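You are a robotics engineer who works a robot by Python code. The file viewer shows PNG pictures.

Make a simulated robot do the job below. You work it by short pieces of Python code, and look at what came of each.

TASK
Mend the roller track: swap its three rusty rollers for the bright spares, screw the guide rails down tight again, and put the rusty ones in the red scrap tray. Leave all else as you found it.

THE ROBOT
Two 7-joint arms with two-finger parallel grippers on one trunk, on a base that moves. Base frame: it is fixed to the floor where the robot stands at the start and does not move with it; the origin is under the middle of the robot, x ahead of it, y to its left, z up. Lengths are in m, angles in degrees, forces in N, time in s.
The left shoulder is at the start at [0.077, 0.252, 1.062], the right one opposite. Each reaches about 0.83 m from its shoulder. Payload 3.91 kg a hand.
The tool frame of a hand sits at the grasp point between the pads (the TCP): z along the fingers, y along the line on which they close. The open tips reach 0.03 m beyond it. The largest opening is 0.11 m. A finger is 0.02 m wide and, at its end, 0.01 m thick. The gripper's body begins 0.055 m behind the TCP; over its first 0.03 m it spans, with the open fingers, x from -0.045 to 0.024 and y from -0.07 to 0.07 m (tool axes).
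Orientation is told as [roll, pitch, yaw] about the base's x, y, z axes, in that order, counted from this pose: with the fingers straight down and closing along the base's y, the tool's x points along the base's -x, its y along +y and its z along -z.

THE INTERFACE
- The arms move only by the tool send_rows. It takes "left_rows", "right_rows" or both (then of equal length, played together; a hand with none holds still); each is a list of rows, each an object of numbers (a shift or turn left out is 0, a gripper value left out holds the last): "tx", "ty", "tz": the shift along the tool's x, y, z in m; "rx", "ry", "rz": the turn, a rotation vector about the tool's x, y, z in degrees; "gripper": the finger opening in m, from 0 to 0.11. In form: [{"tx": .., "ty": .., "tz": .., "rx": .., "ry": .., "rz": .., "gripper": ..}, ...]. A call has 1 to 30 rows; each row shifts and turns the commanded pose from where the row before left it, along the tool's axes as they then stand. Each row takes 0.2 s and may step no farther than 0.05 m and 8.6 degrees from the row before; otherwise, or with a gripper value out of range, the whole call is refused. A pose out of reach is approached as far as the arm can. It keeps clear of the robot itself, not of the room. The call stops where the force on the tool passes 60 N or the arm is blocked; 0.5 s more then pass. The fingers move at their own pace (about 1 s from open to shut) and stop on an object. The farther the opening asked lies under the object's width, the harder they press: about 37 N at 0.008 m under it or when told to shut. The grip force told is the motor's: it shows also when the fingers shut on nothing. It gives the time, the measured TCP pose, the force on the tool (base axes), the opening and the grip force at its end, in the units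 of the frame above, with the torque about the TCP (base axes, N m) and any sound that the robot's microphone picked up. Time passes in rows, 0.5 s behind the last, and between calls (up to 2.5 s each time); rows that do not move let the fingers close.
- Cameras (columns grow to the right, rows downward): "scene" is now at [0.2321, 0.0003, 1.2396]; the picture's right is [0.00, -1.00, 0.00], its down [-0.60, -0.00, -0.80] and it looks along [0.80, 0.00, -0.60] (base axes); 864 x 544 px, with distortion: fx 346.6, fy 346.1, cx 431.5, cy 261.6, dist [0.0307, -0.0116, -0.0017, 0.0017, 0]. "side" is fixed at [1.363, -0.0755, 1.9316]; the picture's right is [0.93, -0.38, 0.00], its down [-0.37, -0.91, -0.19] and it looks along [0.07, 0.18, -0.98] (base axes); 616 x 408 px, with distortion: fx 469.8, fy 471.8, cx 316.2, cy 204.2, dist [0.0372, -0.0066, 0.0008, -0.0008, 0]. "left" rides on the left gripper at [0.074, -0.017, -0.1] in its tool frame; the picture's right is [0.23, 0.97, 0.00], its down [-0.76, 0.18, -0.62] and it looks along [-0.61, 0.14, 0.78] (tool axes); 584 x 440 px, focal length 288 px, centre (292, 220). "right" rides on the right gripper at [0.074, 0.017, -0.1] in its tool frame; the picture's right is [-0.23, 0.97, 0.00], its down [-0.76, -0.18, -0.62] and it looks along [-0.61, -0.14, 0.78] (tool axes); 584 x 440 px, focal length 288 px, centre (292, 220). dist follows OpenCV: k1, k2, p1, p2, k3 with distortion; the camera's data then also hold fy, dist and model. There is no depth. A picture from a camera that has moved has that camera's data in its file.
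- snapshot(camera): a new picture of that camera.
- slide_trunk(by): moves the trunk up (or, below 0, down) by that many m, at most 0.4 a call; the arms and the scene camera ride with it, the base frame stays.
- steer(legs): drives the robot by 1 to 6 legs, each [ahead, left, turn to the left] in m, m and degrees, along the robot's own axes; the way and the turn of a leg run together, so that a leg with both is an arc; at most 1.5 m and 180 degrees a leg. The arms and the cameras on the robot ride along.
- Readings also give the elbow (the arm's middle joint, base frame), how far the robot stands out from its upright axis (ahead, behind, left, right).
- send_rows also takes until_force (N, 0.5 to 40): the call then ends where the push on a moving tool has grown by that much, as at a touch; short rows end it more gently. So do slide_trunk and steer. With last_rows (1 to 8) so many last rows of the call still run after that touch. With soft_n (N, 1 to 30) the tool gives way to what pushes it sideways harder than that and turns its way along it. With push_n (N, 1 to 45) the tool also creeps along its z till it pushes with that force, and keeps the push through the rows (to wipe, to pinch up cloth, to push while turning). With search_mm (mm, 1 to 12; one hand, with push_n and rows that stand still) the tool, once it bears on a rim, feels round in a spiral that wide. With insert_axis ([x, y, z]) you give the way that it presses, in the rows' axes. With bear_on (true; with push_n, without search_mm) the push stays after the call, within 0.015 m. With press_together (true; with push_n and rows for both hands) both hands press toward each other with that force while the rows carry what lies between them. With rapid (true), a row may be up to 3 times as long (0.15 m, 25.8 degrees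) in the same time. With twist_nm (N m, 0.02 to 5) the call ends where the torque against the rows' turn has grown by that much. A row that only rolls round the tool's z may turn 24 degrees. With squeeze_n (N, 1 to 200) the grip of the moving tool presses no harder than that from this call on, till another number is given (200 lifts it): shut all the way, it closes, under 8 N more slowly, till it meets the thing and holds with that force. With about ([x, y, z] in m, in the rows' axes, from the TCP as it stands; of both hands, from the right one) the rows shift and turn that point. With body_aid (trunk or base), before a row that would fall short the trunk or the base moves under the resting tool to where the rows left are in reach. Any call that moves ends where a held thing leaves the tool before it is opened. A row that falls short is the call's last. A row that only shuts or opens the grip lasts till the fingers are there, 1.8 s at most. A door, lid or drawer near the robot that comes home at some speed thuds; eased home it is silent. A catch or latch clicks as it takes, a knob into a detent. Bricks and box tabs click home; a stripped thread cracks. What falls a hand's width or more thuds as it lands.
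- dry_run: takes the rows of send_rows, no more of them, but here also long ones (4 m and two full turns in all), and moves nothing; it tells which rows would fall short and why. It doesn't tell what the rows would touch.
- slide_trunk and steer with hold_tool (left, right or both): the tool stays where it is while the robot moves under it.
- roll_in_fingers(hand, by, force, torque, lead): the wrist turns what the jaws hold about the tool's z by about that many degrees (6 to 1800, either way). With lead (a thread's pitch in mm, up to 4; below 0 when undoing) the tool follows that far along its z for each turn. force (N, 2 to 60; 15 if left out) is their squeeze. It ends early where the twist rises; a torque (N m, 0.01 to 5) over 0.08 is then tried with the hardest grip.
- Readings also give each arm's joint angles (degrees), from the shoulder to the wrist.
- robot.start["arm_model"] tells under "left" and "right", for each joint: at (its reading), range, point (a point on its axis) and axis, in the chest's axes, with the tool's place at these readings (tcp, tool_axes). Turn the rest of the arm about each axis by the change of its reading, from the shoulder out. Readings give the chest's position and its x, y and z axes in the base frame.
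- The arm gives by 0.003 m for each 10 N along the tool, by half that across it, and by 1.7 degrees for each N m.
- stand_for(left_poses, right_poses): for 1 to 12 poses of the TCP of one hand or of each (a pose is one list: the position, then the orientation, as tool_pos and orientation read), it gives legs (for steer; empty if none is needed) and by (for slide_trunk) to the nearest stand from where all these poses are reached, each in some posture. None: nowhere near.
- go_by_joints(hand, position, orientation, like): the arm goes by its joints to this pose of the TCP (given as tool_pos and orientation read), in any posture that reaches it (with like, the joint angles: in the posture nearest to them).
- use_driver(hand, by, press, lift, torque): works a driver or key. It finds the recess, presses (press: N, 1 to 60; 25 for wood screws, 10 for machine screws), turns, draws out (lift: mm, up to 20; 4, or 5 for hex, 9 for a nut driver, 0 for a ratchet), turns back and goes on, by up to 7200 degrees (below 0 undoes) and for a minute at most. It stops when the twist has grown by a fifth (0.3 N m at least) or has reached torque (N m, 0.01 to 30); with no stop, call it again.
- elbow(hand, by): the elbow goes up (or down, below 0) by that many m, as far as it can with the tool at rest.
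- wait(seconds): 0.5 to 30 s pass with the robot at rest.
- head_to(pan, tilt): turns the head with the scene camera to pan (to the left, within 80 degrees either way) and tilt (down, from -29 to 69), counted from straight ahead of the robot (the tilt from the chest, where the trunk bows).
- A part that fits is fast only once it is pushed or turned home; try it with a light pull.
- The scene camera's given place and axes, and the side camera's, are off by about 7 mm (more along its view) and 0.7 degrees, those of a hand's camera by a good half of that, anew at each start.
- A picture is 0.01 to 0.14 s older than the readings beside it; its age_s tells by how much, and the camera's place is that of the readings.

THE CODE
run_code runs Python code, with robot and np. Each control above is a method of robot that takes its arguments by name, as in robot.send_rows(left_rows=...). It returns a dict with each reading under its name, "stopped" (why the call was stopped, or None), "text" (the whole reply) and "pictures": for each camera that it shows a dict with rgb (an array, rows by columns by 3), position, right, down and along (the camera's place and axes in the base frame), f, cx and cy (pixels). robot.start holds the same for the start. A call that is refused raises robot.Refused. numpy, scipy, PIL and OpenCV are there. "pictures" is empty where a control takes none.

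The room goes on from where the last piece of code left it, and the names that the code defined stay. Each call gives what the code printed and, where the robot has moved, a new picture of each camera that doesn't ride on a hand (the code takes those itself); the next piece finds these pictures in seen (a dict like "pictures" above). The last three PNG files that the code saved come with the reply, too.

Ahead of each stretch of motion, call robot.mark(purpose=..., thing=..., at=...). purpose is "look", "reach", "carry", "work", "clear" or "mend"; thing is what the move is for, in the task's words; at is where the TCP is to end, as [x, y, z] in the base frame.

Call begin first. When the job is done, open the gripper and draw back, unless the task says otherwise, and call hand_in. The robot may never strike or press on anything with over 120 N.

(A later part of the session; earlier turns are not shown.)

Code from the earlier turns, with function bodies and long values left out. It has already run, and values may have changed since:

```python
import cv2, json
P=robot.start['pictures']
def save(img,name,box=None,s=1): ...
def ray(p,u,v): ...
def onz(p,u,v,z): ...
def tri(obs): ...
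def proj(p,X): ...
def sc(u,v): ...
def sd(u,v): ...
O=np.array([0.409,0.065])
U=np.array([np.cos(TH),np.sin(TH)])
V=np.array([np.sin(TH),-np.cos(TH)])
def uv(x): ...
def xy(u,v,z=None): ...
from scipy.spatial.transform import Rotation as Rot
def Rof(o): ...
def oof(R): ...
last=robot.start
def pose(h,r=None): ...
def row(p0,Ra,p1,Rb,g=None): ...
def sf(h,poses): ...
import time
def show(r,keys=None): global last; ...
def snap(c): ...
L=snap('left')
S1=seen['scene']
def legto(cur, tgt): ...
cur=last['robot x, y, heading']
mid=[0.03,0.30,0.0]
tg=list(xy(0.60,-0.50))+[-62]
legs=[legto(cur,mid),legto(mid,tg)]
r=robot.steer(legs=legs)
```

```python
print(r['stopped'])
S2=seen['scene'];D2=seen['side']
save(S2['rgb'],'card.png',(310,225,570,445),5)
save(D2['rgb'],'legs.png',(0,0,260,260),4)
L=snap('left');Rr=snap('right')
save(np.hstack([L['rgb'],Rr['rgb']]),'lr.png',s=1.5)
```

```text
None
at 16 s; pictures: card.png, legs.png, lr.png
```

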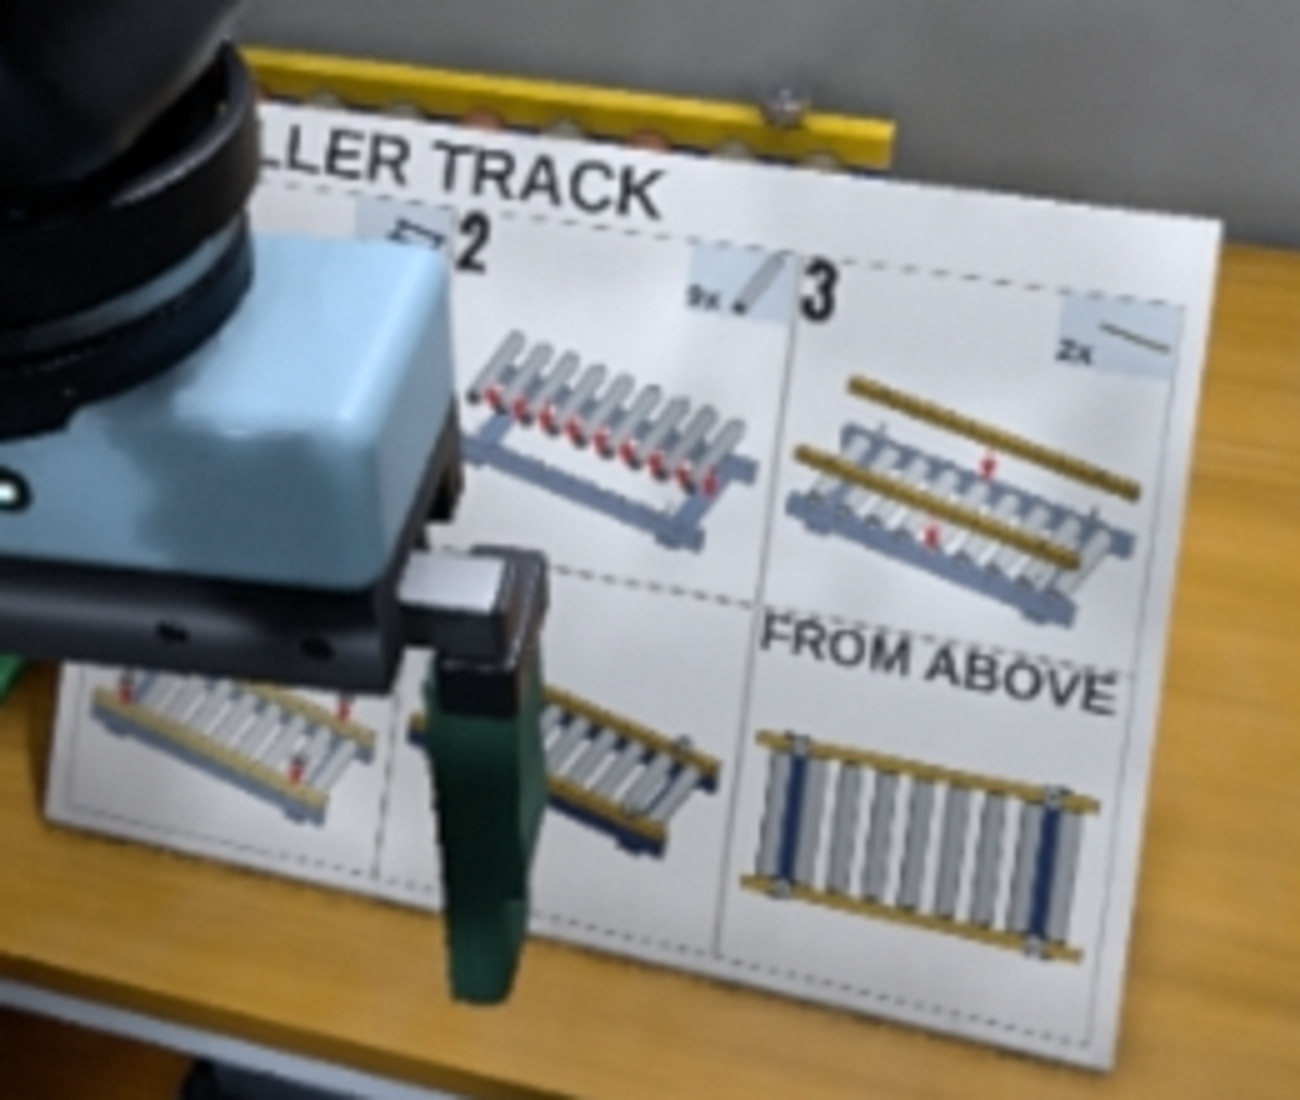

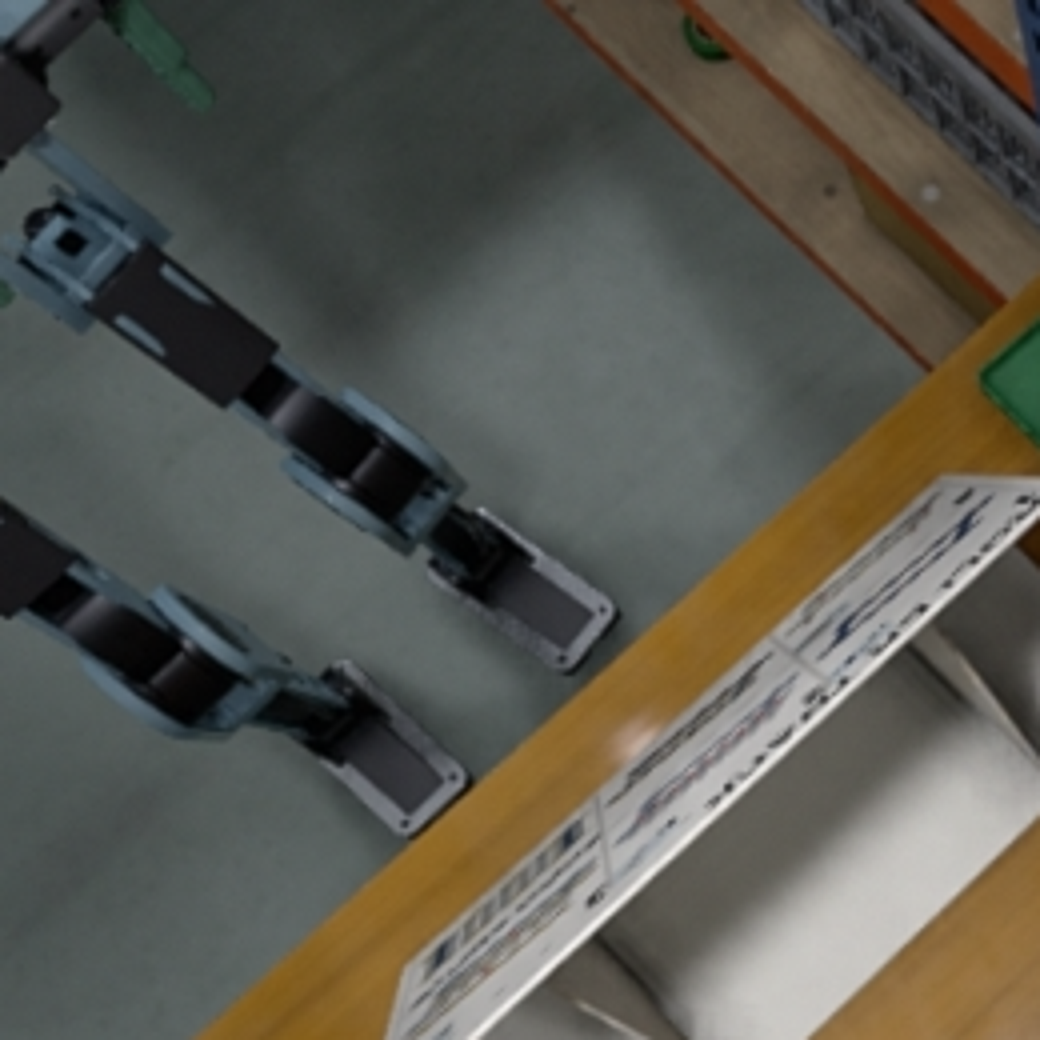

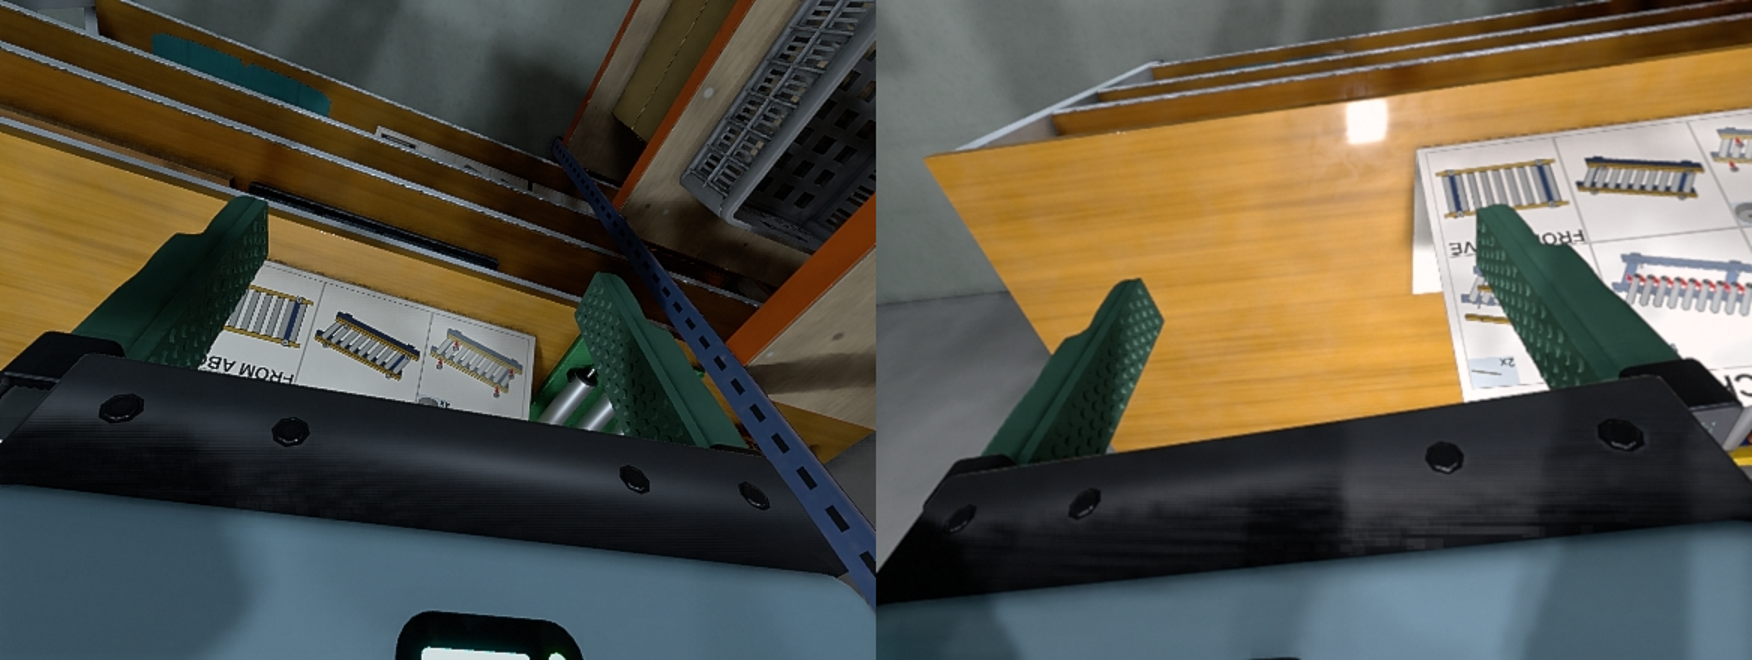

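```python
bx,by_,bh=last['robot x, y, heading']
def rel(p,b=None):
    b=b or last['robot x, y, heading'];h=np.radians(b[2]);d=np.array(p[:2])-np.array(b[:2])
    return np.array([d[0]*np.cos(h)+d[1]*np.sin(h),-d[0]*np.sin(h)+d[1]*np.cos(h)])
for n,(u,v),zs in [('Ltoe out',(622,618),[0.02]),('Ltoe in',(568,676),[0.02]),('Rtoe in',(474,785),[0.02]),('Rtoe out',(408,840),[0.02]),('Lheel out',(478,506),[0.02]),('Lheel in',(425,572),[0.02]),('Rheel in',(342,658),[0.02]),('Lknee front',(430,520),[0.35,0.4,0.45,0.5]),('Rknee front',(235,710),[0.35,0.4,0.45,0.5]),('Lknee out',(400,410),[0.4,0.5]),('Rknee out',(130,722),[0.4,0.5]),('Lhip',(70,240),[0.75,0.8,0.85,0.9]),('Lhip out',(160,220),[0.7,0.8,0.9]),('Lfingertip',(205,100),[1.167])]:
    for z in zs:
        p=onz(D2,u/4-0.375,v/4-0.375,z);print(n,z,rel(p),uv(p))
p,R=pose('left');print(p+R@[0,0.06,0.03],onz(D2,205/4-.375,100/4-.375,1.167),p+R@[0,-0.06,0.03],onz(D2,5/4-.375,295/4-.375,1.167))
# table lower shelves from the left camera
for n,(u,v) in {'top edge a':(0,133),'top edge b':(560,315),'top edge c':(875,428)}.items(): p=onz(L,u/1.5,v/1.5,0.86);print(n,p,uv(p))
for n,(u,v) in {'top edge a':(925-876,156),'top edge b':(1750-876,50),'end':(1050-876,352),'card':(1416-876,148)}.items(): p=onz(Rr,u/1.5,v/1.5,0.86);print(n,p,uv(p))
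p=onz(L,557/1.5,143/1.5,0);print('post',p,uv(p))
```

```text
Ltoe out 0.02 [0.1169 0.1509] [ 0.7685 -0.3987]
Ltoe in 0.02 [0.116  0.0692] [ 0.6871 -0.3912]
Rtoe in 0.02 [ 0.1203 -0.0764] [ 0.5427 -0.3719]
Rtoe out 0.02 [ 0.108  -0.1601] [ 0.4582 -0.3756]
Lheel out 0.02 [-0.0846  0.147 ] [ 0.7438 -0.5987]
Lheel in 0.02 [-0.0773  0.0588] [ 0.6569 -0.5824]
Rheel in 0.02 [-0.0789 -0.063 ] [ 0.5356 -0.5715]
Lknee front 0.35 [0.0824 0.1054] [ 0.7197 -0.4284]
Lknee front 0.4 [0.112  0.1057] [ 0.723  -0.3989]
Lknee front 0.45 [0.1416 0.1059] [ 0.7263 -0.3695]
Lknee front 0.5 [0.1712 0.1061] [ 0.7295 -0.3401]
Rknee front 0.35 [ 0.0726 -0.1225] [ 0.492  -0.4147]
Rknee front 0.4 [ 0.1025 -0.1151] [ 0.5024 -0.3857]
Rknee front 0.45 [ 0.1324 -0.1076] [ 0.5129 -0.3567]
Rknee front 0.5 [ 0.1623 -0.1002] [ 0.5234 -0.3277]
Lknee out 0.4 [0.024  0.1618] [ 0.7698 -0.4922]
Lknee out 0.5 [0.0889 0.1586] [ 0.7733 -0.4273]
Rknee out 0.4 [ 0.0435 -0.1758] [ 0.436  -0.4382]
Rknee out 0.5 [ 0.1071 -0.1569] [ 0.4613 -0.3768]
Lhip 0.75 [-0.0005  0.1009] [ 0.7067 -0.5103]
Lhip 0.8 [0.0426 0.1014] [ 0.7117 -0.4675]
Lhip 0.85 [0.0858 0.1019] [ 0.7166 -0.4246]
Lhip 0.9 [0.1289 0.1024] [ 0.7215 -0.3818]
Lhip out 0.7 [-0.0068  0.1502] [ 0.7551 -0.5217]
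Lhip out 0.8 [0.0764 0.1472] [ 0.7606 -0.4386]
Lhip out 0.9 [0.1597 0.1442] [ 0.7662 -0.3555]
Lfingertip 1.167 [0.3567 0.1892] [ 0.8312 -0.1641]
[1.1048 0.5541 1.1666] [1.11   0.5408 1.167 ] [0.9998 0.4959 1.1668] [1.0052 0.4835 1.167 ]
top edge a [0.7641 0.2186 0.86  ] [ 0.3869 -0.0026]
top edge b [1.3301 0.4425 0.86  ] [0.9954 0.0124]
top edge c [1.8703 0.6369 0.86  ] [1.5686 0.0445]
top edge a [0.436  0.0812 0.86  ] [ 0.0312 -0.0044]
top edge b [1.2234 0.4059 0.86  ] [0.8829 0.0044]
end [ 0.5415 -0.1875  0.86  ] [0.0233 0.2842]
card [0.9527 0.236  0.86  ] [0.5673 0.055 ]
post [1.4828 0.5459 0.    ] [ 1.1764 -0.0231]
at 16 s; pictures: none, as the robot has not moved
```

```python
from scipy.optimize import least_squares
AM=robot.start['arm_model']
def chest(r=None):
    r=r or last
    A=np.array(r['chest axes']).T;u_,_,vt=np.linalg.svd(A)
    return np.array(r['chest position']),u_@vt
def fk(h,q,C):
    m=AM[h];R=np.eye(3);t=np.zeros(3);pts=[];axs=[]
    for i in range(7):
        a=np.array(m['axis'][i]);a=a/np.linalg.norm(a);p=np.array(m['point'][i])
        pts.append(R@p+t);axs.append(R@a)
        Ri=Rot.from_rotvec(a*np.radians(q[i]-m['at'][i])).as_matrix()
        t=R@(p-Ri@p)+t;R=R@Ri
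    tcp=R@np.array(m['tcp'])+t;T=R@np.array(m['tool_axes']).T
    cp,cR=C
    return cR@tcp+cp,cR@T,np.array(pts)@cR.T+cp,np.array(axs)@cR.T
for h in('left','right'):
    p,T,pts,ax=fk(h,last[h+'_joint angles'],chest());print(p,last[h+'_tool_pos'],np.round(oof(T),2),pts[3],last[h+'_elbow'])
# wall
R_=P['right']
for u,v in[(205,2),(270,78),(335,155)]: print('wall',uv(onz(R_,u/1.5,v/1.5,0)))
for u,v in[(765,1018),(1100,690),(1464,266)]: print('table back edge',uv(onz(*sd(u,v),0.86)))
for u,v in[(0,756),(400,393),(835,0)]: print('table front edge',uv(onz(*sd(u,v),0.86)))
for n,(u,v),z in [('NL',(653,674),.955),('NR',(848,875),.955),('FL',(966,361),.955),('FR',(1160,541),.955),('rail a',(602,728),.94),('rail b',(1015,319),.94),('frail a',(790,931),.94),('frail b',(1207,492),.94),
 ('r3a',(740,625),.92),('r3b',(897,787),.92),('r5a',(828,537),.92),('r5b',(986,693),.92),('r8a',(955,412),.92),('r8b',(1111,560),.92),
 ('s1a',(666,233),.885),('s1b',(833,405),.885),('s2a',(686,170),.885),('s2b',(855,335),.885),('s3a',(752,149),.885),('s3b',(920,315),.885),
 ('red1',(886,82),.92),('red2',(1112,292),.92),('red3',(1252,158),.92),('g1',(614,237),.87),('g2',(757,110),.87),('g3',(961,303),.87),('g4',(815,441),.87),
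 ('ct1',(226,713),1.126),('ct2',(670,301),1.126),('cb1',(394,755),.86),('cb2',(727,434),.86),('cb3',(253,604),.86),('cb4',(590,298),.86),('sup1',(457,680),.86),('sup2',(657,484),.86)]:
    print(n,uv(onz(*sd(u,v),z)))
print('card top',tri([(S2,310+1222/5-.4,225+222/5-.4),sd(226,713)]),tri([(S2,310+1222/5-.4,225+222/5-.4),sc(578,238)]))
print('card foot',tri([(S2,310+1113/5-.4,225+1068/5-.4),sd(253,604)]),tri([(S2,310+1113/5-.4,225+1068/5-.4),sc(322,918)]))
print('NR',tri([(S2,310+787/5-.4,225+100/5-.4),sd(848,875)]),tri([(S2,310+787/5-.4,225+100/5-.4),sc(1132,470)]))
```

```text
[1.0528 0.5248 1.1964] [1.0524, 0.5249, 1.1967] [ -0.21   0.11 -61.  ] [1.2826 0.6793 1.2485] [1.2821, 0.677, 1.2471]
[0.83   0.2657 1.253 ] [0.8293, 0.2645, 1.2511] [  0.04   0.09 -61.16] [0.5539 0.2935 1.308 ] [0.5512, 0.2937, 1.3088]
wall [-0.3889  0.6394]
wall [-0.209   0.6385]
wall [0.0108 0.6392]
table back edge [0.6477 0.6444]
table back edge [1.0541 0.6649]
table back edge [1.5985 0.6432]
table front edge [0.3312 0.0115]
table front edge [0.7956 0.0098]
table front edge [1.3793 0.0147]
NL [0.7844 0.3803]
NR [0.7841 0.6044]
FL [1.1623 0.3804]
FR [1.1613 0.604 ]
rail a [0.7236 0.3802]
rail b [1.2264 0.3829]
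frail a [0.7203 0.6026]
frail b [1.2269 0.606 ]
r3a [0.8645 0.3993]
r3b [0.8619 0.5885]
r5a [0.9725 0.3997]
r5b [0.9711 0.5889]
r8a [1.1329 0.4014]
r8b [1.1311 0.5885]
s1a [1.0785 0.0823]
s1b [1.0692 0.3131]
s2a [1.1368 0.0499]
s2b [1.1322 0.2805]
s3a [1.1968 0.0795]
s3b [1.1891 0.3103]
red1 [1.3211 0.1355]
red2 [1.3151 0.4258]
red3 [1.5029 0.4306]
g1 [1.044  0.0437]
g2 [1.2348 0.0478]
g3 [1.2305 0.3271]
g4 [1.0361 0.3227]
ct1 [0.5735 0.2168]
ct2 [0.9853 0.2185]
cb1 [0.5705 0.256 ]
cb2 [0.9846 0.2573]
cb3 [0.5703 0.0648]
cb4 [0.9867 0.068 ]
sup1 [0.6534 0.2468]
sup2 [0.9049 0.245 ]
card top (array([1.0185, 0.0916, 1.1172]), [0.0006, 0.0006]) (array([1.0125, 0.1139, 1.1298]), [0.0001, 0.0001])
card foot (array([0.9548, 0.2322, 0.8467]), [0.0006, 0.0006]) (array([0.9507, 0.2484, 0.8664]), [0.002, 0.002])
NR (array([ 1.3724, -0.1826,  0.9431]), [0.0065, 0.0065]) (array([ 1.3678, -0.1634,  0.9537]), [0.0013, 0.0013])
at 16 s; pictures: none, as the robot has not moved
```

```python
img=np.ascontiguousarray(S2['rgb']).astype(np.uint8).copy()
for h in('left','right'):
    p,T,pts,ax=fk(h,last[h+'_joint angles'],chest())
    E,W=pts[3],pts[5]
    for X in [E+(W-E)*s for s in(0.15,0.3,0.5,0.7,1.0)]+[W+(p-W)*s for s in(0.4,0.6,1)]:
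        d=(X-S2['position'])@S2['along']
        if d<0.05: continue
        u,v=proj(S2,X)[0]
        cv2.circle(img,(int(u),int(v)),3,(255,0,0),-1)
        # outline of a 0.05 sphere
        n=X-S2['position'];n/=np.linalg.norm(n);a=np.cross(n,[0,0,1]);a/=np.linalg.norm(a);b=np.cross(n,a)
        c=proj(S2,np.array([X+0.05*(a*np.cos(t)+b*np.sin(t)) for t in np.linspace(0,6.283,40)]))
        if np.abs(c).max()<3000: cv2.polylines(img,[c.astype(np.int32)],True,(255,255,0),1)
save(img,'o.png',s=2)
```

```text
at 16 s; pictures: o.png
```

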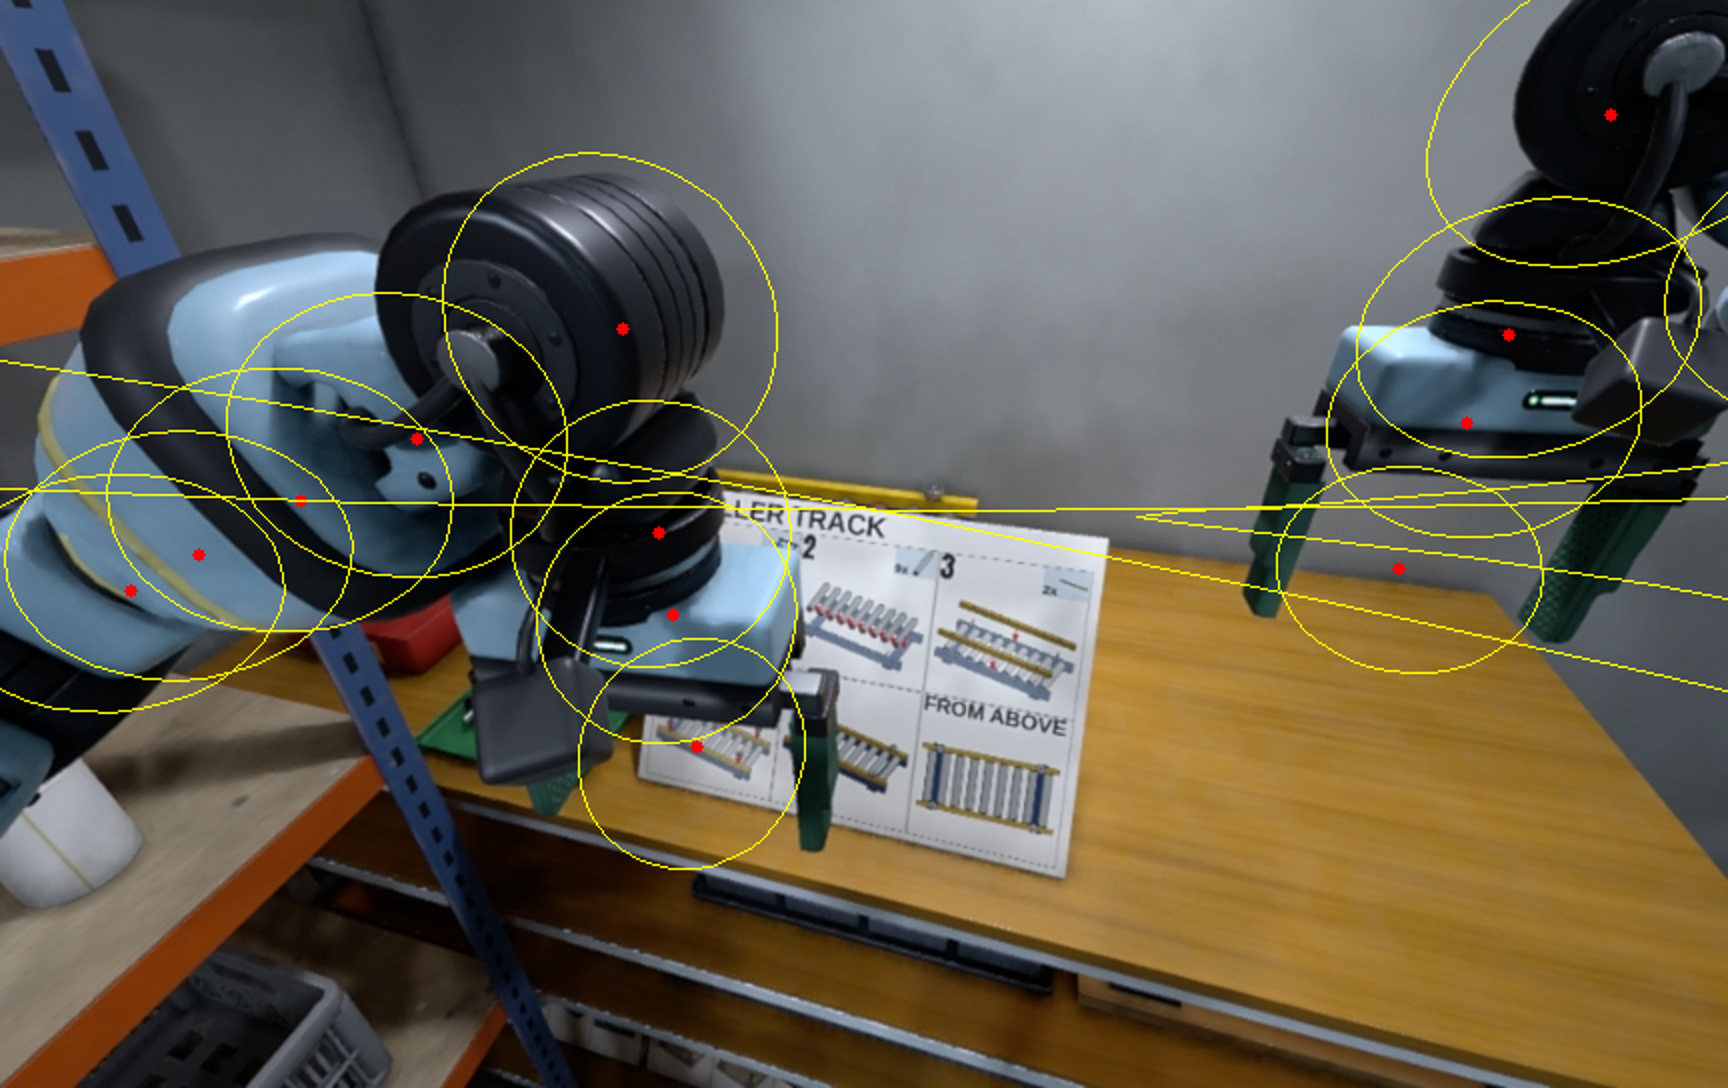

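```python
U3=np.array([*U,0]);V3=np.array([*V,0]);Z3=np.array([0,0,1.])
def uvz(X):
    X=np.atleast_2d(X);d=X[:,:2]-O
    return np.stack([d@U,d@V,X[:,2]],1)
def chest_for(u,v,hd,cx=0.002,cz=1.245,bow=12.2):
    H=np.radians(hd+23);p=xy(u,v)+cx*np.array([np.cos(H),np.sin(H)])
    return np.array([p[0],p[1],cz]),Rot.from_euler('yz',[bow,hd+23],degrees=True).as_matrix()
def Rt(cam,tilt=0,tdir=None):
    # fingers down, camera side (tool x) toward direction cam (deg in table frame, 0=+U, 90=-V(robot side), -90=wall); tilt: fingers lean toward tdir
    a=np.radians(cam+23);x=np.array([np.cos(a),np.sin(a),0]);z=-Z3;R=np.stack([x,np.cross(z,x),z],1)
    if tilt:
        b=np.radians(tdir+23);d=np.array([np.cos(b),np.sin(b),0]);R=Rot.from_rotvec(np.cross(z,d)*np.radians(tilt)).as_matrix()@R
    return R
def d_card(X):
    a=np.array([0.055,0.86]);b=np.array([0.21,1.128]);q=X[:,1:]-a;e=b-a
    t=np.clip(q@e/(e@e),0,1);d=np.linalg.norm(q-t[:,None]*e,axis=1)
    du=np.maximum(0,np.maximum(0.568-X[:,0],X[:,0]-0.99));return np.hypot(d,du)
def d_shelf(X): return np.hypot(np.maximum(0,1.172-X[:,0]),np.maximum(0,X[:,1]+0.012))
def spheres(h,q,C):
    p,T,pts,ax=fk(h,q,C);S,E,W=pts[1],pts[3],pts[5];a5=ax[4]*np.sign((E-W)@ax[4])
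    X=[S+(E-S)*s for s in(0,.25,.5,.75,1)]+[W+a5*s for s in(0,.06,.12,.17,.24)]+[W+(p-W)*.4]+[p+T@[0.074,-0.017 if h=='left' else .017,-0.1]]+[p+T@[-0.01,s,-0.08] for s in(-.04,.04)]
    r=[.07,.06,.06,.06,.072,.062,.05,.072,.07,.055,.045,.035,.038,.038]
    return uvz(np.array(X)),np.array(r)
def clear(h,q,C):
    X,r=spheres(h,q,C)
    return np.array([(d_card(X)-r).min(),(d_shelf(X)-r).min(),(0.64-X[:,1]-r).min()])
def swivel(pts):
    S,E,W=pts[1],pts[3],pts[5];n=(W-S)/np.linalg.norm(W-S);up=Z3-n*n[2];up/=np.linalg.norm(up);lf=np.cross(up,n)
    return np.degrees(np.arctan2((E-S)@lf,(E-S)@up))   # 0 = elbow up, +90 = to the left of the reach line
def ik(h,p,R,C,q0,sw=None,lim=True):
    lo,hi=np.array(AM[h]['range']).T
    def f(q):
        a,T,pts,_=fk(h,q,C)
        e=list((a-p)*100)+list(Rot.from_matrix(T@R.T).as_rotvec()*20)
        if sw is not None: e.append(((swivel(pts)-sw+180)%360-180)*0.03)
        else: e+=list((q-q0)*0.0005)
        return e
    s=least_squares(f,np.clip(q0,lo+.1,hi-.1),bounds=(lo,hi) if lim else (-np.inf,np.inf),max_nfev=60)
    return s.x,np.linalg.norm(s.fun[:6])/100
qn=np.array(last['left_joint angles']);print('swivel now',swivel(fk('left',qn,chest())[2]))
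POS={'NL':(0.785,0.368,0.975),'FL':(1.162,0.368,0.975),'park':(0.64,0.40,0.893),'r3':(0.863,0.48,0.93),'r8':(1.132,0.48,0.93),'s1':(1.074,0.186,0.90),'s3':(1.193,0.183,0.90),'railpark':(1.27,0.33,0.893),'red':(1.38,0.28,0.90)}
t=time.time()
for st in [(0.77,-0.28,-125),(0.80,-0.28,-145)]:
    C=chest_for(*st);print(st,uvz(fk('left',qn,C)[2][1]))
    for k,p in POS.items():
        q=np.array([100,50,-60,80,-60,90,0.])
        for sw in (70,45,20):
            q,e=ik('left',xy(*p),Rt(90),C,q,sw)
            print('  ',k,sw,round(swivel(fk('left',q,C)[2])),q.round(0),round(e,4),clear('left',q,C).round(3))
print(time.time()-t)
```

```text
swivel now 107.89098365340058
(0.77, -0.28, -125) [[ 0.9641 -0.1178  1.2408]]
   NL 70 70 [ 111.   51. -118.   82.  -81.   70. -117.] 0.0 [0.057 0.124 0.21 ]
   NL 45 47 [ 127.   41. -147.   82.  -61.   56. -123.] 0.0 [0.064 0.138 0.21 ]
   NL 20 47 [ 127.   41. -147.   82.  -61.   56. -123.] 0.0004 [0.064 0.138 0.21 ]
   FL 70 70 [  39.   96.  -48.   80.  -80.   71. -161.] 0.0 [ 0.149 -0.014  0.21 ]
   FL 45 45 [  -3.  109.  -26.   80.  -59.   55. -167.] 0.0 [0.149 0.012 0.21 ]
   FL 20 34 [ -11.  115.  -27.   80.  -48.   49. -172.] 0.0012 [0.148 0.03  0.211]
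   park 70 70 [  93.   18. -110.   33.  -75.   70. -131.] 0.0 [-0.016  0.138  0.178]
   park 45 45 [  99.   14. -136.   33.  -50.   64. -135.] 0.0 [0.005 0.138 0.178]
   park 20 34 [ 101.   12. -147.   33.  -38.   62. -137.] 0.0001 [0.013 0.138 0.178]
   r3 70 70 [  97.   44. -109.   43.  -76.   72. -149.] 0.0 [0.007 0.138 0.098]
   r3 45 45 [ 107.   40. -139.   43.  -51.   64. -153.] 0.0 [0.039 0.138 0.098]
   r3 20 37 [ 108.   37. -147.   42.  -43.   62. -155.] 0.0004 [0.046 0.138 0.097]
   r8 70 77 [  85.   69.  -89.   41.  -84.   74. -172.] 0.0105 [0.087 0.072 0.108]
   r8 45 67 [  94.   68. -108.   42.  -74.   70. -172.] 0.0117 [0.091 0.073 0.109]
   r8 20 59 [ 102.   68. -122.   43.  -67.   67. -172.] 0.0134 [0.094 0.075 0.111]
   s1 70 70 [  95.  108. -115.  123. -107.   63. -126.] 0.0 [ 0.022 -0.06   0.392]
   s1 45 45 [  25.  109.  -60.  123. -100.   41. -119.] 0.0 [ 0.022 -0.028  0.392]
   s1 20 20 [ -13.  123.  -40.  123.  -95.   18. -113.] 0.0 [0.022 0.042 0.392]
   s3 70 70 [  99.  121. -116.  112. -100.   62. -152.] 0.0 [ 0.135 -0.072  0.395]
   s3 45 45 [  57.  116.  -95.  112.  -88.   41. -150.] 0.0 [ 0.135 -0.067  0.395]
   s3 20 20 [  13.  118.  -70.  112.  -68.   20. -158.] 0.0 [ 0.135 -0.021  0.395]
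   railpark 70 73 [ 124.  102. -134.   71.  -89.   66. -172.] 0.0107 [ 0.208 -0.047  0.253]
   railpark 45 65 [ 105.   99. -122.   72.  -83.   61. -172.] 0.0114 [ 0.206 -0.04   0.253]
   railpark 20 59 [  82.   98. -105.   72.  -78.   57. -172.] 0.0129 [ 0.203 -0.034  0.254]
   red 70 64 [ 100.  110. -118.   73.  -90.   59. -172.] 0.0471 [ 0.257 -0.065  0.314]
   red 45 62 [  96.  109. -117.   73.  -89.   57. -172.] 0.0471 [ 0.257 -0.061  0.314]
   red 20 59 [  92.  108. -115.   73.  -87.   55. -172.] 0.0472 [ 0.257 -0.06   0.314]
(0.8, -0.28, -145) [[ 0.9269 -0.0612  1.2408]]
   NL 70 72 [ 140.   79. -147.  100.  -87.   70. -108.] 0.0001 [0.064 0.152 0.21 ]
   NL 45 72 [ 140.   79. -147.  100.  -86.   70. -108.] 0.0008 [0.065 0.152 0.21 ]
   NL 20 71 [ 140.   79. -147.   99.  -86.   70. -109.] 0.0015 [0.065 0.153 0.209]
   FL 70 70 [  90.  124. -101.   90.  -83.   69. -161.] 0.0 [0.149 0.004 0.21 ]
   FL 45 45 [  59.  122.  -93.   90.  -63.   52. -168.] 0.0 [0.149 0.037 0.21 ]
   FL 20 35 [  46.  122.  -90.   90.  -53.   46. -172.] 0.0013 [0.148 0.057 0.21 ]
   park 70 70 [  96.   53. -111.   68.  -83.   65. -112.] 0.0 [0.028 0.175 0.178]
   park 45 45 [ 113.   45. -144.   68.  -60.   52. -117.] 0.0 [0.071 0.175 0.178]
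   park 20 42 [ 114.   44. -147.   67.  -57.   51. -118.] 0.0004 [0.073 0.175 0.178]
   r3 70 70 [ 104.   80. -115.   70.  -81.   68. -136.] 0.0 [0.05  0.157 0.098]
   r3 45 58 [ 126.   75. -147.   70.  -71.   61. -138.] 0.0005 [0.071 0.163 0.098]
   r3 20 58 [ 126.   75. -147.   70.  -70.   61. -138.] 0.0014 [0.071 0.163 0.097]
   r8 70 70 [ 110.  101. -121.   57.  -78.   70. -171.] 0.0 [0.105 0.094 0.098]
   r8 45 56 [  77.   99. -100.   58.  -66.   63. -172.] 0.0024 [0.11  0.101 0.1  ]
   r8 20 50 [  59.  100.  -88.   59.  -61.   60. -172.] 0.0053 [0.113 0.104 0.102]
   s1 70 70 [  99.  141. -122.  130. -111.   63. -131.] 0.0 [ 0.022 -0.072  0.392]
   s1 45 45 [  72.  131. -115.  130. -109.   41. -121.] 0.0 [ 0.022 -0.014  0.392]
   s1 20 20 [  38.  124.  -99.  130. -114.   19. -105.] 0.0 [0.022 0.064 0.392]
   s3 70 57 [  89.  147. -121.  116.  -97.   51. -157.] 0.0007 [ 0.136 -0.072  0.394]
   s3 45 45 [  79.  142. -122.  116.  -92.   41. -156.] 0.0 [ 0.135 -0.072  0.395]
   s3 20 20 [  55.  132. -120.  116.  -75.   19. -161.] 0.0 [0.135 0.004 0.395]
   railpark 70 69 [ 105.  131. -118.   80.  -90.   63. -172.] 0.0158 [ 0.196 -0.026  0.253]
   railpark 45 64 [ 100.  129. -119.   80.  -86.   59. -172.] 0.0161 [ 0.196 -0.02   0.253]
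   railpark 20 58 [  95.  127. -120.   80.  -82.   55. -172.] 0.017 [ 0.196 -0.013  0.254]
   red 70 58 [  96.  136. -121.   79.  -91.   53. -172.] 0.0556 [ 0.217 -0.052  0.311]
   red 45 55 [  94.  136. -122.   79.  -89.   51. -172.] 0.0556 [ 0.216 -0.049  0.311]
   red 20 53 [  92.  135. -123.   79.  -88.   50. -172.] 0.0556 [ 0.216 -0.046  0.312]
6.14017915725708
at 16 s; pictures: none, as the robot has not moved
```

```python
qr=np.array(last['right_joint angles']);print('swivel now',swivel(fk('right',qr,chest())[2]))
CAM={'NL':90,'FL':90,'park':90,'r3':90,'r8':90,'s1':90,'s3':90,'railpark':180,'red':90}
for st in [(0.88,-0.29,-10),(0.88,-0.29,10)]:
    C=chest_for(*st);print(st,uvz(fk('right',qn,C)[2][1]))
    for k,p in POS.items():
        q=np.array([100,80,-100,80,-80,70,-100.])
        for sw in (-85,-60,-35):
            q,e=ik('right',xy(*p),Rt(CAM[k]),C,q,sw)
            print('  ',k,sw,round(swivel(fk('right',q,C)[2])),q.round(0),round(e,4),clear('right',q,C).round(3))
```

```text
swivel now -102.53299568649403
(0.88, -0.29, -10) [[ 0.8575 -0.0381  1.2408]]
   NL -85 -85 [ 105.  142. -103.  109.  -96.   80. -132.] 0.0 [0.011 0.245 0.21 ]
   NL -60 -60 [  80.  137. -102.  109.  -83.   59. -132.] 0.0 [0.061 0.245 0.21 ]
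   NL -35 -35 [  53.  134.  -99.  109.  -64.   39. -140.] 0.0 [0.064 0.245 0.21 ]
   FL -85 -85 [ 76.  83. -73.  85. -92.  80. -98.] 0.0 [0.035 0.245 0.21 ]
   FL -60 -69 [ 138.   79. -147.   85.  -81.   69.  -99.] 0.0003 [0.074 0.245 0.21 ]
   FL -35 -69 [ 138.   78. -147.   84.  -81.   69.  -99.] 0.0011 [0.074 0.245 0.21 ]
   park -85 -81 [ 112.  147. -113.   85.  -97.   71. -160.] 0.0003 [-0.029  0.245  0.178]
   park -60 -60 [  97.  141. -121.   85.  -81.   57. -160.] 0.0 [0.005 0.245 0.178]
   park -35 -35 [  78.  132. -127.   85.  -58.   40. -168.] 0.0 [0.049 0.245 0.178]
   r3 -85 -85 [ 118.  118. -116.   79.  -95.   77. -137.] 0.0 [-0.     0.245  0.098]
   r3 -60 -60 [  84.  113. -105.   79.  -76.   61. -138.] 0.0 [0.073 0.245 0.098]
   r3 -35 -35 [  43.  111.  -86.   79.  -51.   46. -148.] 0.0 [0.114 0.245 0.098]
   r8 -85 -85 [  67.   75.  -65.   54.  -91.   77. -124.] 0.0 [0.013 0.245 0.098]
   r8 -60 -60 [ 108.   74. -128.   54.  -68.   66. -126.] 0.0 [0.048 0.245 0.098]
   r8 -35 -49 [ 118.   70. -147.   53.  -57.   62. -129.] 0.0006 [0.061 0.241 0.097]
   s1 -85 -74 [ 129.   92. -147.  126. -109.   67.  -62.] 0.0004 [-0.042  0.113  0.275]
   s1 -60 -60 [ -16.  101.   -9.  126. -106.   54.  -57.] 0.0 [-0.029  0.113  0.274]
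   s1 -35 -35 [ -27.  122.  -12.  126. -102.   32.  -49.] 0.0 [0.004 0.113 0.302]
   s3 -85 -85 [  71.   72.  -79.  107. -105.   75.  -64.] 0.0 [0.001 0.086 0.283]
   s3 -60 -60 [ 121.   65. -143.  107.  -92.   54.  -61.] 0.0 [0.041 0.086 0.29 ]
   s3 -35 -57 [ 124.   63. -147.  107.  -91.   52.  -61.] 0.0004 [0.046 0.086 0.293]
   railpark -85 -70 [  96.   63. -110.   74.  -92.   63. -172.] 0.0296 [0.032 0.224 0.252]
   railpark -60 -67 [ 100.   62. -117.   74.  -89.   61. -172.] 0.0296 [0.039 0.222 0.252]
   railpark -35 -63 [ 104.   61. -123.   74.  -86.   59. -172.] 0.0298 [0.046 0.219 0.252]
   red -85 -85 [  87.   37.  -90.   34.  -89.   75. -103.] 0.0 [0.046 0.134 0.298]
   red -60 -60 [  96.   35. -118.   34.  -65.   68. -105.] 0.0 [0.066 0.126 0.298]
   red -35 -35 [ 102.   31. -146.   34.  -39.   62. -110.] 0.0 [0.088 0.112 0.298]
(0.88, -0.29, 10) [[ 0.945  -0.0456  1.2408]]
   NL -85 -19 [  58.  147. -129.  102.  -37.   32. -172.] 0.0024 [0.066 0.157 0.208]
   NL -60 -18 [  58.  147. -130.  102.  -36.   32. -172.] 0.0016 [0.066 0.157 0.208]
   NL -35 -18 [  58.  147. -130.  102.  -36.   32. -172.] 0.0012 [0.065 0.157 0.209]
   FL -85 -85 [ 108.  118. -105.   96.  -94.   80. -101.] 0.0 [0.037 0.157 0.21 ]
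   FL -60 -60 [  69.  116.  -87.   96.  -77.   61. -103.] 0.0 [0.103 0.157 0.21 ]
   FL -35 -35 [  30.  119.  -71.   96.  -55.   44. -113.] 0.0 [0.129 0.157 0.21 ]
   park -85 -25 [  84.  147. -145.   75.  -53.   39. -172.] 0.0335 [0.047 0.157 0.177]
   park -60 -25 [  84.  147. -145.   75.  -53.   38. -172.] 0.0335 [0.048 0.157 0.178]
   park -35 -24 [  84.  147. -145.   76.  -53.   38. -172.] 0.0334 [0.048 0.157 0.179]
   r3 -85 -85 [ 111.  145. -107.   75.  -94.   77. -149.] 0.0 [-0.008  0.157  0.098]
   r3 -60 -60 [  94.  140. -117.   75.  -74.   61. -151.] 0.0 [0.061 0.157 0.098]
   r3 -35 -35 [  77.  132. -125.   75.  -49.   48. -160.] 0.0 [0.111 0.157 0.098]
   r8 -85 -85 [ 122.  113. -119.   66.  -93.   77. -125.] 0.0 [0.015 0.157 0.098]
   r8 -60 -60 [  88.  108. -109.   66.  -71.   63. -127.] 0.0 [0.06  0.157 0.098]
   r8 -35 -35 [  43.  106.  -86.   66.  -46.   51. -136.] 0.0 [0.094 0.157 0.098]
   s1 -85 -85 [ 115.  135. -128.  134. -117.   77.  -75.] 0.0 [-0.061  0.113  0.33 ]
   s1 -60 -60 [  85.  123. -116.  134. -114.   55.  -64.] 0.0 [-0.036  0.113  0.298]
   s1 -35 -35 [  42.  118.  -90.  134. -116.   34.  -50.] 0.0 [0.001 0.113 0.299]
   s3 -85 -85 [ 127.  112. -136.  121. -110.   75.  -65.] 0.0 [-0.002  0.086  0.287]
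   s3 -60 -60 [  59.  104.  -85.  121. -102.   54.  -58.] 0.0 [0.045 0.086 0.282]
   s3 -35 -35 [ -0. 114. -41. 121. -94.  32. -54.] 0.0 [0.093 0.086 0.316]
   railpark -85 -66 [  88.   96. -106.   88.  -93.   60. -172.] 0.0223 [0.048 0.157 0.247]
   railpark -60 -62 [  56.   95.  -77.   88.  -90.   56. -172.] 0.0221 [0.058 0.157 0.247]
   railpark -35 -57 [  30.   97.  -54.   88.  -87.   53. -172.] 0.0223 [0.068 0.155 0.247]
   red -85 -85 [ 56.  76. -57.  68. -95.  75. -90.] 0.0 [0.033 0.135 0.288]
   red -60 -60 [ 110.   75. -131.   68.  -74.   60.  -91.] 0.0 [0.08  0.123 0.29 ]
   red -35 -52 [ 119.   71. -147.   68.  -66.   56.  -93.] 0.0005 [0.097 0.115 0.294]
at 16 s; pictures: none, as the robot has not moved
```

```python
st=(0.88,-0.26,-2)
C=chest_for(*st);print(st,uvz(fk('right',qn,C)[2][1]))
TP={'hover':((1.12,0.34,1.2),Rt(90)),'FL':((1.162,0.368,0.975),Rt(0)),'parkR':((1.24,0.43,0.893),Rt(90)),'NL':((0.785,0.368,0.975),Rt(20)),'parkL':((0.69,0.43,0.893),Rt(0)),
'rail':((0.975,0.368,0.955),Rt(0)),'railpark':((1.275,0.34,0.893),Rt(90)),'r3':((0.863,0.48,0.93),Rt(90)),'r8':((1.132,0.48,0.93),Rt(90)),'s1':((1.074,0.186,0.90),Rt(90)),'s1t':((1.074,0.186,0.90),Rt(90,20,180)),'s2':((1.134,0.155,0.90),Rt(90)),'s3':((1.193,0.183,0.90),Rt(90)),'red':((1.38,0.28,0.90),Rt(90)),'redfar':((1.46,0.28,0.90),Rt(90,15,0))}
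for k,(p,R) in TP.items():
    q=np.array([20,125,-60,90,-60,50,-60.])
    for sw in (-60,-40,-20):
        q_,e=ik('right',xy(*p),R,C,q,sw)
        print('  ',k,sw,round(swivel(fk('right',q_,C)[2])),q_.round(0),round(e,4),clear('right',q_,C).round(3))
```

```text
(0.88, -0.26, -2) [[ 0.8927 -0.0074  1.2408]]
   hover -60 -60 [  36.  129.  -34.  104.  -56.   79. -101.] 0.0 [0.16  0.209 0.238]
   hover -40 -40 [  24.  142.  -38.  104.  -41.   67. -112.] 0.0 [0.175 0.209 0.238]
   hover -20 -31 [  19.  147.  -41.  104.  -33.   62. -119.] 0.0003 [0.175 0.209 0.238]
   FL -60 -60 [ 22. 104. -39.  97. -78.  61.  -4.] 0.0 [0.096 0.209 0.194]
   FL -40 -40 [ -1. 117. -30.  97. -61.  46. -11.] 0.0 [0.127 0.209 0.194]
   FL -20 -20 [-15. 129. -32.  97. -36.  35. -26.] 0.0 [0.145 0.204 0.194]
   parkR -60 -60 [ 102.   75. -124.   62.  -73.   61. -110.] 0.0 [0.043 0.208 0.148]
   parkR -40 -48 [ 116.   71. -147.   62.  -61.   55. -113.] 0.0003 [0.058 0.203 0.148]
   parkR -20 -48 [ 116.   70. -147.   61.  -60.   55. -113.] 0.001 [0.058 0.203 0.147]
   NL -60 -42 [  67.  147. -111.  114.  -73.   43.  -68.] 0.0013 [0.087 0.209 0.192]
   NL -40 -40 [  66.  147. -111.  114.  -72.   42.  -69.] 0.0 [0.088 0.209 0.193]
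   NL -20 -20 [  47.  141. -112.  114.  -49.   26.  -84.] 0.0 [0.1   0.209 0.193]
   parkL -60 -57 [  95.  147. -123.   87.  -80.   54.  -67.] 0.0002 [0.037 0.209 0.132]
   parkL -40 -40 [  83.  140. -129.   87.  -65.   43.  -72.] 0.0 [0.066 0.209 0.132]
   parkL -20 -20 [  70.  132. -134.   87.  -39.   31.  -87.] 0.0 [0.095 0.209 0.132]
   rail -60 -60 [ 76. 125. -98. 115. -88.  57. -14.] 0.0 [0.085 0.209 0.194]
   rail -40 -40 [ 48. 125. -86. 115. -76.  40. -17.] 0.0 [0.097 0.209 0.194]
   rail -20 -20 [ 20. 127. -75. 115. -54.  24. -31.] 0.0 [0.097 0.209 0.194]
   railpark -60 -60 [ 111.   71. -132.   76.  -78.   58.  -91.] 0.0 [0.054 0.203 0.23 ]
   railpark -40 -52 [ 120.   67. -147.   76.  -71.   53.  -93.] 0.0003 [0.068 0.199 0.233]
   railpark -20 -52 [ 120.   67. -147.   76.  -70.   53.  -93.] 0.0008 [0.068 0.199 0.233]
   r3 -60 -60 [  89.  128. -111.   88.  -79.   59. -137.] 0.0 [0.078 0.209 0.098]
   r3 -40 -40 [  67.  123. -108.   88.  -61.   45. -143.] 0.0 [0.111 0.209 0.098]
   r3 -20 -20 [  42.  120. -102.   88.  -36.   35. -158.] 0.0 [0.125 0.209 0.098]
   r8 -60 -60 [  22.   95.  -42.   71.  -73.   62. -118.] 0.0 [0.068 0.209 0.098]
   r8 -40 -40 [ -13.  105.  -24.   71.  -53.   51. -124.] 0.0 [0.091 0.209 0.098]
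   r8 -20 -20 [ -27.  115.  -28.   71.  -29.   43. -136.] 0.0 [0.107 0.209 0.098]
   s1 -60 -60 [  45.  101.  -74.  134. -114.   55.  -50.] 0.0 [-0.021  0.113  0.244]
   s1 -40 -40 [  -6.  113.  -34.  134. -115.   38.  -39.] 0.0 [0.004 0.113 0.26 ]
   s1 -20 -20 [ -24.  128.  -27.  134. -125.   21.  -20.] 0.0 [0.022 0.113 0.3  ]
   s1t -60 -60 [-23. 100.  -3. 124. -93.  70. -56.] 0.0 [0.016 0.098 0.245]
   s1t -40 -40 [-29. 117.  -9. 124. -85.  51. -56.] 0.0 [0.044 0.098 0.272]
   s1t -20 -20 [-35. 133. -14. 124. -73.  33. -61.] 0.0 [0.056 0.098 0.322]
   s2 -60 -60 [ -28.  102.    2.  130. -109.   55.  -41.] 0.0 [0.015 0.06  0.248]
   s2 -40 -40 [ -30.  120.   -6.  130. -108.   37.  -33.] 0.0 [0.048 0.06  0.281]
   s2 -20 -20 [ -34.  137.  -12.  130. -113.   19.  -19.] 0.0 [0.072 0.06  0.337]
   s3 -60 -60 [-44. 106.  21. 117. -99.  54. -51.] 0.0 [0.058 0.086 0.255]
   s3 -40 -40 [-36. 122.   2. 117. -91.  36. -49.] 0.0 [0.089 0.086 0.29 ]
   s3 -20 -20 [-37. 139.  -8. 117. -78.  19. -53.] 0.0 [0.116 0.086 0.345]
   red -60 -60 [ 103.   53. -124.   60.  -71.   62.  -90.] 0.0 [0.061 0.159 0.288]
   red -40 -42 [ 112.   47. -147.   60.  -53.   54.  -95.] 0.0 [0.092 0.145 0.297]
   red -20 -42 [ 112.   47. -147.   59.  -53.   54.  -96.] 0.0004 [0.092 0.145 0.297]
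   redfar -60 -60 [  97.   46. -120.   46.  -66.   50.  -97.] 0.0 [0.068 0.139 0.298]
   redfar -40 -40 [ 105.   41. -143.   46.  -43.   43. -104.] 0.0 [0.093 0.126 0.298]
   redfar -20 -37 [ 106.   40. -147.   46.  -39.   42. -105.] 0.0003 [0.097 0.123 0.298]
at 16 s; pictures: none, as the robot has not moved
```

```python
lo,hi=np.array(AM['right']['range']).T
for st in [(0.88,-0.26,4),(0.86,-0.28,6),(0.88,-0.29,2)]:
    C=chest_for(*st);print(st,uvz(fk('right',qn,C)[2][1]))
    for k in ('NL','parkL','parkR','railpark','r8','s1t','s3','red'):
        p,R=TP[k];out=[]
        for sw in (-55,-40,-25,-10):
            q=np.array([-20,125,-20,90,-60,50,-60.])
            q_,e=ik('right',xy(*p),R,C,q,sw,lim=False)
            if q_[1]<90: q_[0]-=180;q_[1]=180-q_[1];q_[2]+=180
            q_=(q_+180)%360-180
            out.append(f"{sw}: {q_[:4].round(0)} m{np.minimum(q_-lo,hi-q_).min():.0f} c{clear('right',q_,C).min():.3f}")
        print('  ',k,' | '.join(out))
```

```text
(0.88, -0.26, 4) [[ 0.9191 -0.0101  1.2408]]
   NL -55: [  81.  159. -113.  112.] m-12 c0.063 | -40: [  69.  154. -118.  112.] m-7 c0.084 | -25: [  57.  148. -121.  112.] m-1 c0.100 | -10: [  45.  142. -123.  112.] m5 c0.100
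   parkL -55: [  95.  153. -125.   83.] m-6 c0.035 | -40: [  86.  147. -132.   83.] m-0 c0.060 | -25: [  78.  141. -139.   83.] m6 c0.083 | -10: [  70.  133. -145.   83.] m2 c0.100
   parkR -55: [-50.  97.  25.  67.] m16 c0.055 | -40: [-41. 105.   2.  67.] m25 c0.075 | -25: [-42. 113.  -9.  67.] m24 c0.093 | -10: [-46. 120. -18.  67.] m20 c0.104
   railpark -55: [-46. 102.  20.  82.] m20 c0.068 | -40: [-39. 111.   2.  82.] m27 c0.095 | -25: [-40. 121.  -8.  82.] m26 c0.113 | -10: [-44. 130. -17.  82.] m17 c0.128
   r8 -55: [ 60. 102. -84.  74.] m45 c0.079 | -40: [ 24. 105. -62.  74.] m42 c0.094 | -25: [ -0. 110. -51.  74.] m37 c0.098 | -10: [-17. 116. -47.  74.] m25 c0.098
   s1t -55: [ 22. 101. -53. 128.] m16 c0.022 | -40: [ -9. 111. -31. 128.] m16 c0.045 | -25: [-22. 123. -26. 128.] m16 c0.056 | -10: [-32. 135. -26. 128.] m12 c0.056
   s3 -55: [-13. 104. -14. 121.] m23 c0.070 | -40: [-22. 116. -14. 121.] m23 c0.086 | -25: [-28. 128. -17. 121.] m19 c0.086 | -10: [-34. 140. -21. 121.] m7 c0.086
   red -55: [-69. 118.  45.  68.] m-3 c0.080 | -40: [-60. 125.  24.  68.] m6 c0.104 | -25: [-57. 132.   9.  68.] m9 c0.116 | -10: [-56. 140.  -4.  68.] m7 c0.098
(0.86, -0.28, 6) [[ 0.9078 -0.0316  1.2408]]
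   NL -55: [  81.  157. -113.  108.] m-10 c0.062 | -40: [  70.  152. -117.  108.] m-5 c0.082 | -25: [  58.  146. -121.  108.] m1 c0.098 | -10: [  45.  140. -123.  108.] m7 c0.100
   parkL -55: [  96.  151. -125.   78.] m-4 c0.033 | -40: [  87.  146. -133.   78.] m1 c0.056 | -25: [  79.  139. -140.   78.] m7 c0.076 | -10: [  72.  132. -146.   78.] m1 c0.093
   parkR -55: [-70.  98.  44.  57.] m-4 c0.044 | -40: [-52. 104.  13.  57.] m14 c0.062 | -25: [-50. 111.  -2.  57.] m16 c0.078 | -10: [-52. 117. -14.  57.] m14 c0.093
   railpark -55: [-52. 101.  26.  75.] m14 c0.060 | -40: [-43. 110.   5.  75.] m23 c0.087 | -25: [-43. 118.  -7.  75.] m23 c0.111 | -10: [-46. 127. -16.  75.] m20 c0.132
   r8 -55: [ 62. 100. -87.  65.] m47 c0.067 | -40: [ 23. 102. -61.  65.] m42 c0.088 | -25: [ -3. 107. -49.  65.] m34 c0.098 | -10: [-20. 112. -46.  65.] m24 c0.098
   s1t -55: [ 34. 102. -64. 123.] m21 c0.015 | -40: [ -2. 110. -37. 123.] m21 c0.038 | -25: [-18. 121. -30. 123.] m21 c0.056 | -10: [-29. 132. -30. 123.] m15 c0.056
   s3 -55: [ -4. 103. -23. 117.] m27 c0.059 | -40: [-18. 114. -18. 117.] m27 c0.085 | -25: [-26. 126. -20. 117.] m21 c0.086 | -10: [-33. 137. -23. 117.] m10 c0.086
   red -55: [-73. 118.  48.  60.] m-7 c0.077 | -40: [-64. 123.  28.  60.] m2 c0.102 | -25: [-60. 130.  11.  60.] m6 c0.111 | -10: [-60. 137.  -3.  60.] m6 c0.087
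(0.88, -0.29, 2) [[ 0.9103 -0.0389  1.2408]]
   NL -55: [  81.  153. -111.  106.] m-6 c0.060 | -40: [  69.  148. -115.  106.] m-1 c0.080 | -25: [  56.  143. -117.  106.] m4 c0.096 | -10: [  43.  138. -118.  106.] m9 c0.100
   parkL -55: [  96.  146. -125.   76.] m1 c0.030 | -40: [  87.  141. -132.   76.] m6 c0.053 | -25: [  79.  135. -138.   76.] m9 c0.073 | -10: [  70.  128. -144.   76.] m3 c0.089
   parkR -55: [-75. 102.  49.  55.] m-9 c0.042 | -40: [-59. 107.  21.  55.] m7 c0.060 | -25: [-55. 114.   4.  55.] m11 c0.077 | -10: [-56. 120.  -9.  55.] m10 c0.091
   railpark -55: [-59. 104.  34.  73.] m7 c0.060 | -40: [-48. 112.  11.  73.] m18 c0.086 | -25: [-47. 121.  -2.  73.] m19 c0.111 | -10: [-49. 130. -13.  73.] m17 c0.128
   r8 -55: [ 42.  97. -66.  63.] m46 c0.065 | -40: [  3. 101. -41.  63.] m41 c0.085 | -25: [-16. 107. -36.  63.] m33 c0.098 | -10: [-28. 114. -37.  63.] m23 c0.098
   s1t -55: [ 20. 101. -50. 123.] m21 c0.013 | -40: [ -9. 111. -30. 123.] m21 c0.036 | -25: [-22. 123. -26. 123.] m21 c0.056 | -10: [-31. 134. -27. 123.] m13 c0.056
   s3 -55: [-16. 104. -11. 116.] m28 c0.057 | -40: [-23. 116. -12. 116.] m28 c0.084 | -25: [-29. 128. -16. 116.] m19 c0.086 | -10: [-34. 139. -21. 116.] m8 c0.086
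   red -55: [-74. 121.  49.  59.] m-8 c0.079 | -40: [-66. 127.  29.  59.] m0 c0.104 | -25: [-62. 133.  13.  59.] m4 c0.107 | -10: [-61. 140.  -1.  59.] m5 c0.083
at 16 s; pictures: none, as the robot has not moved
```

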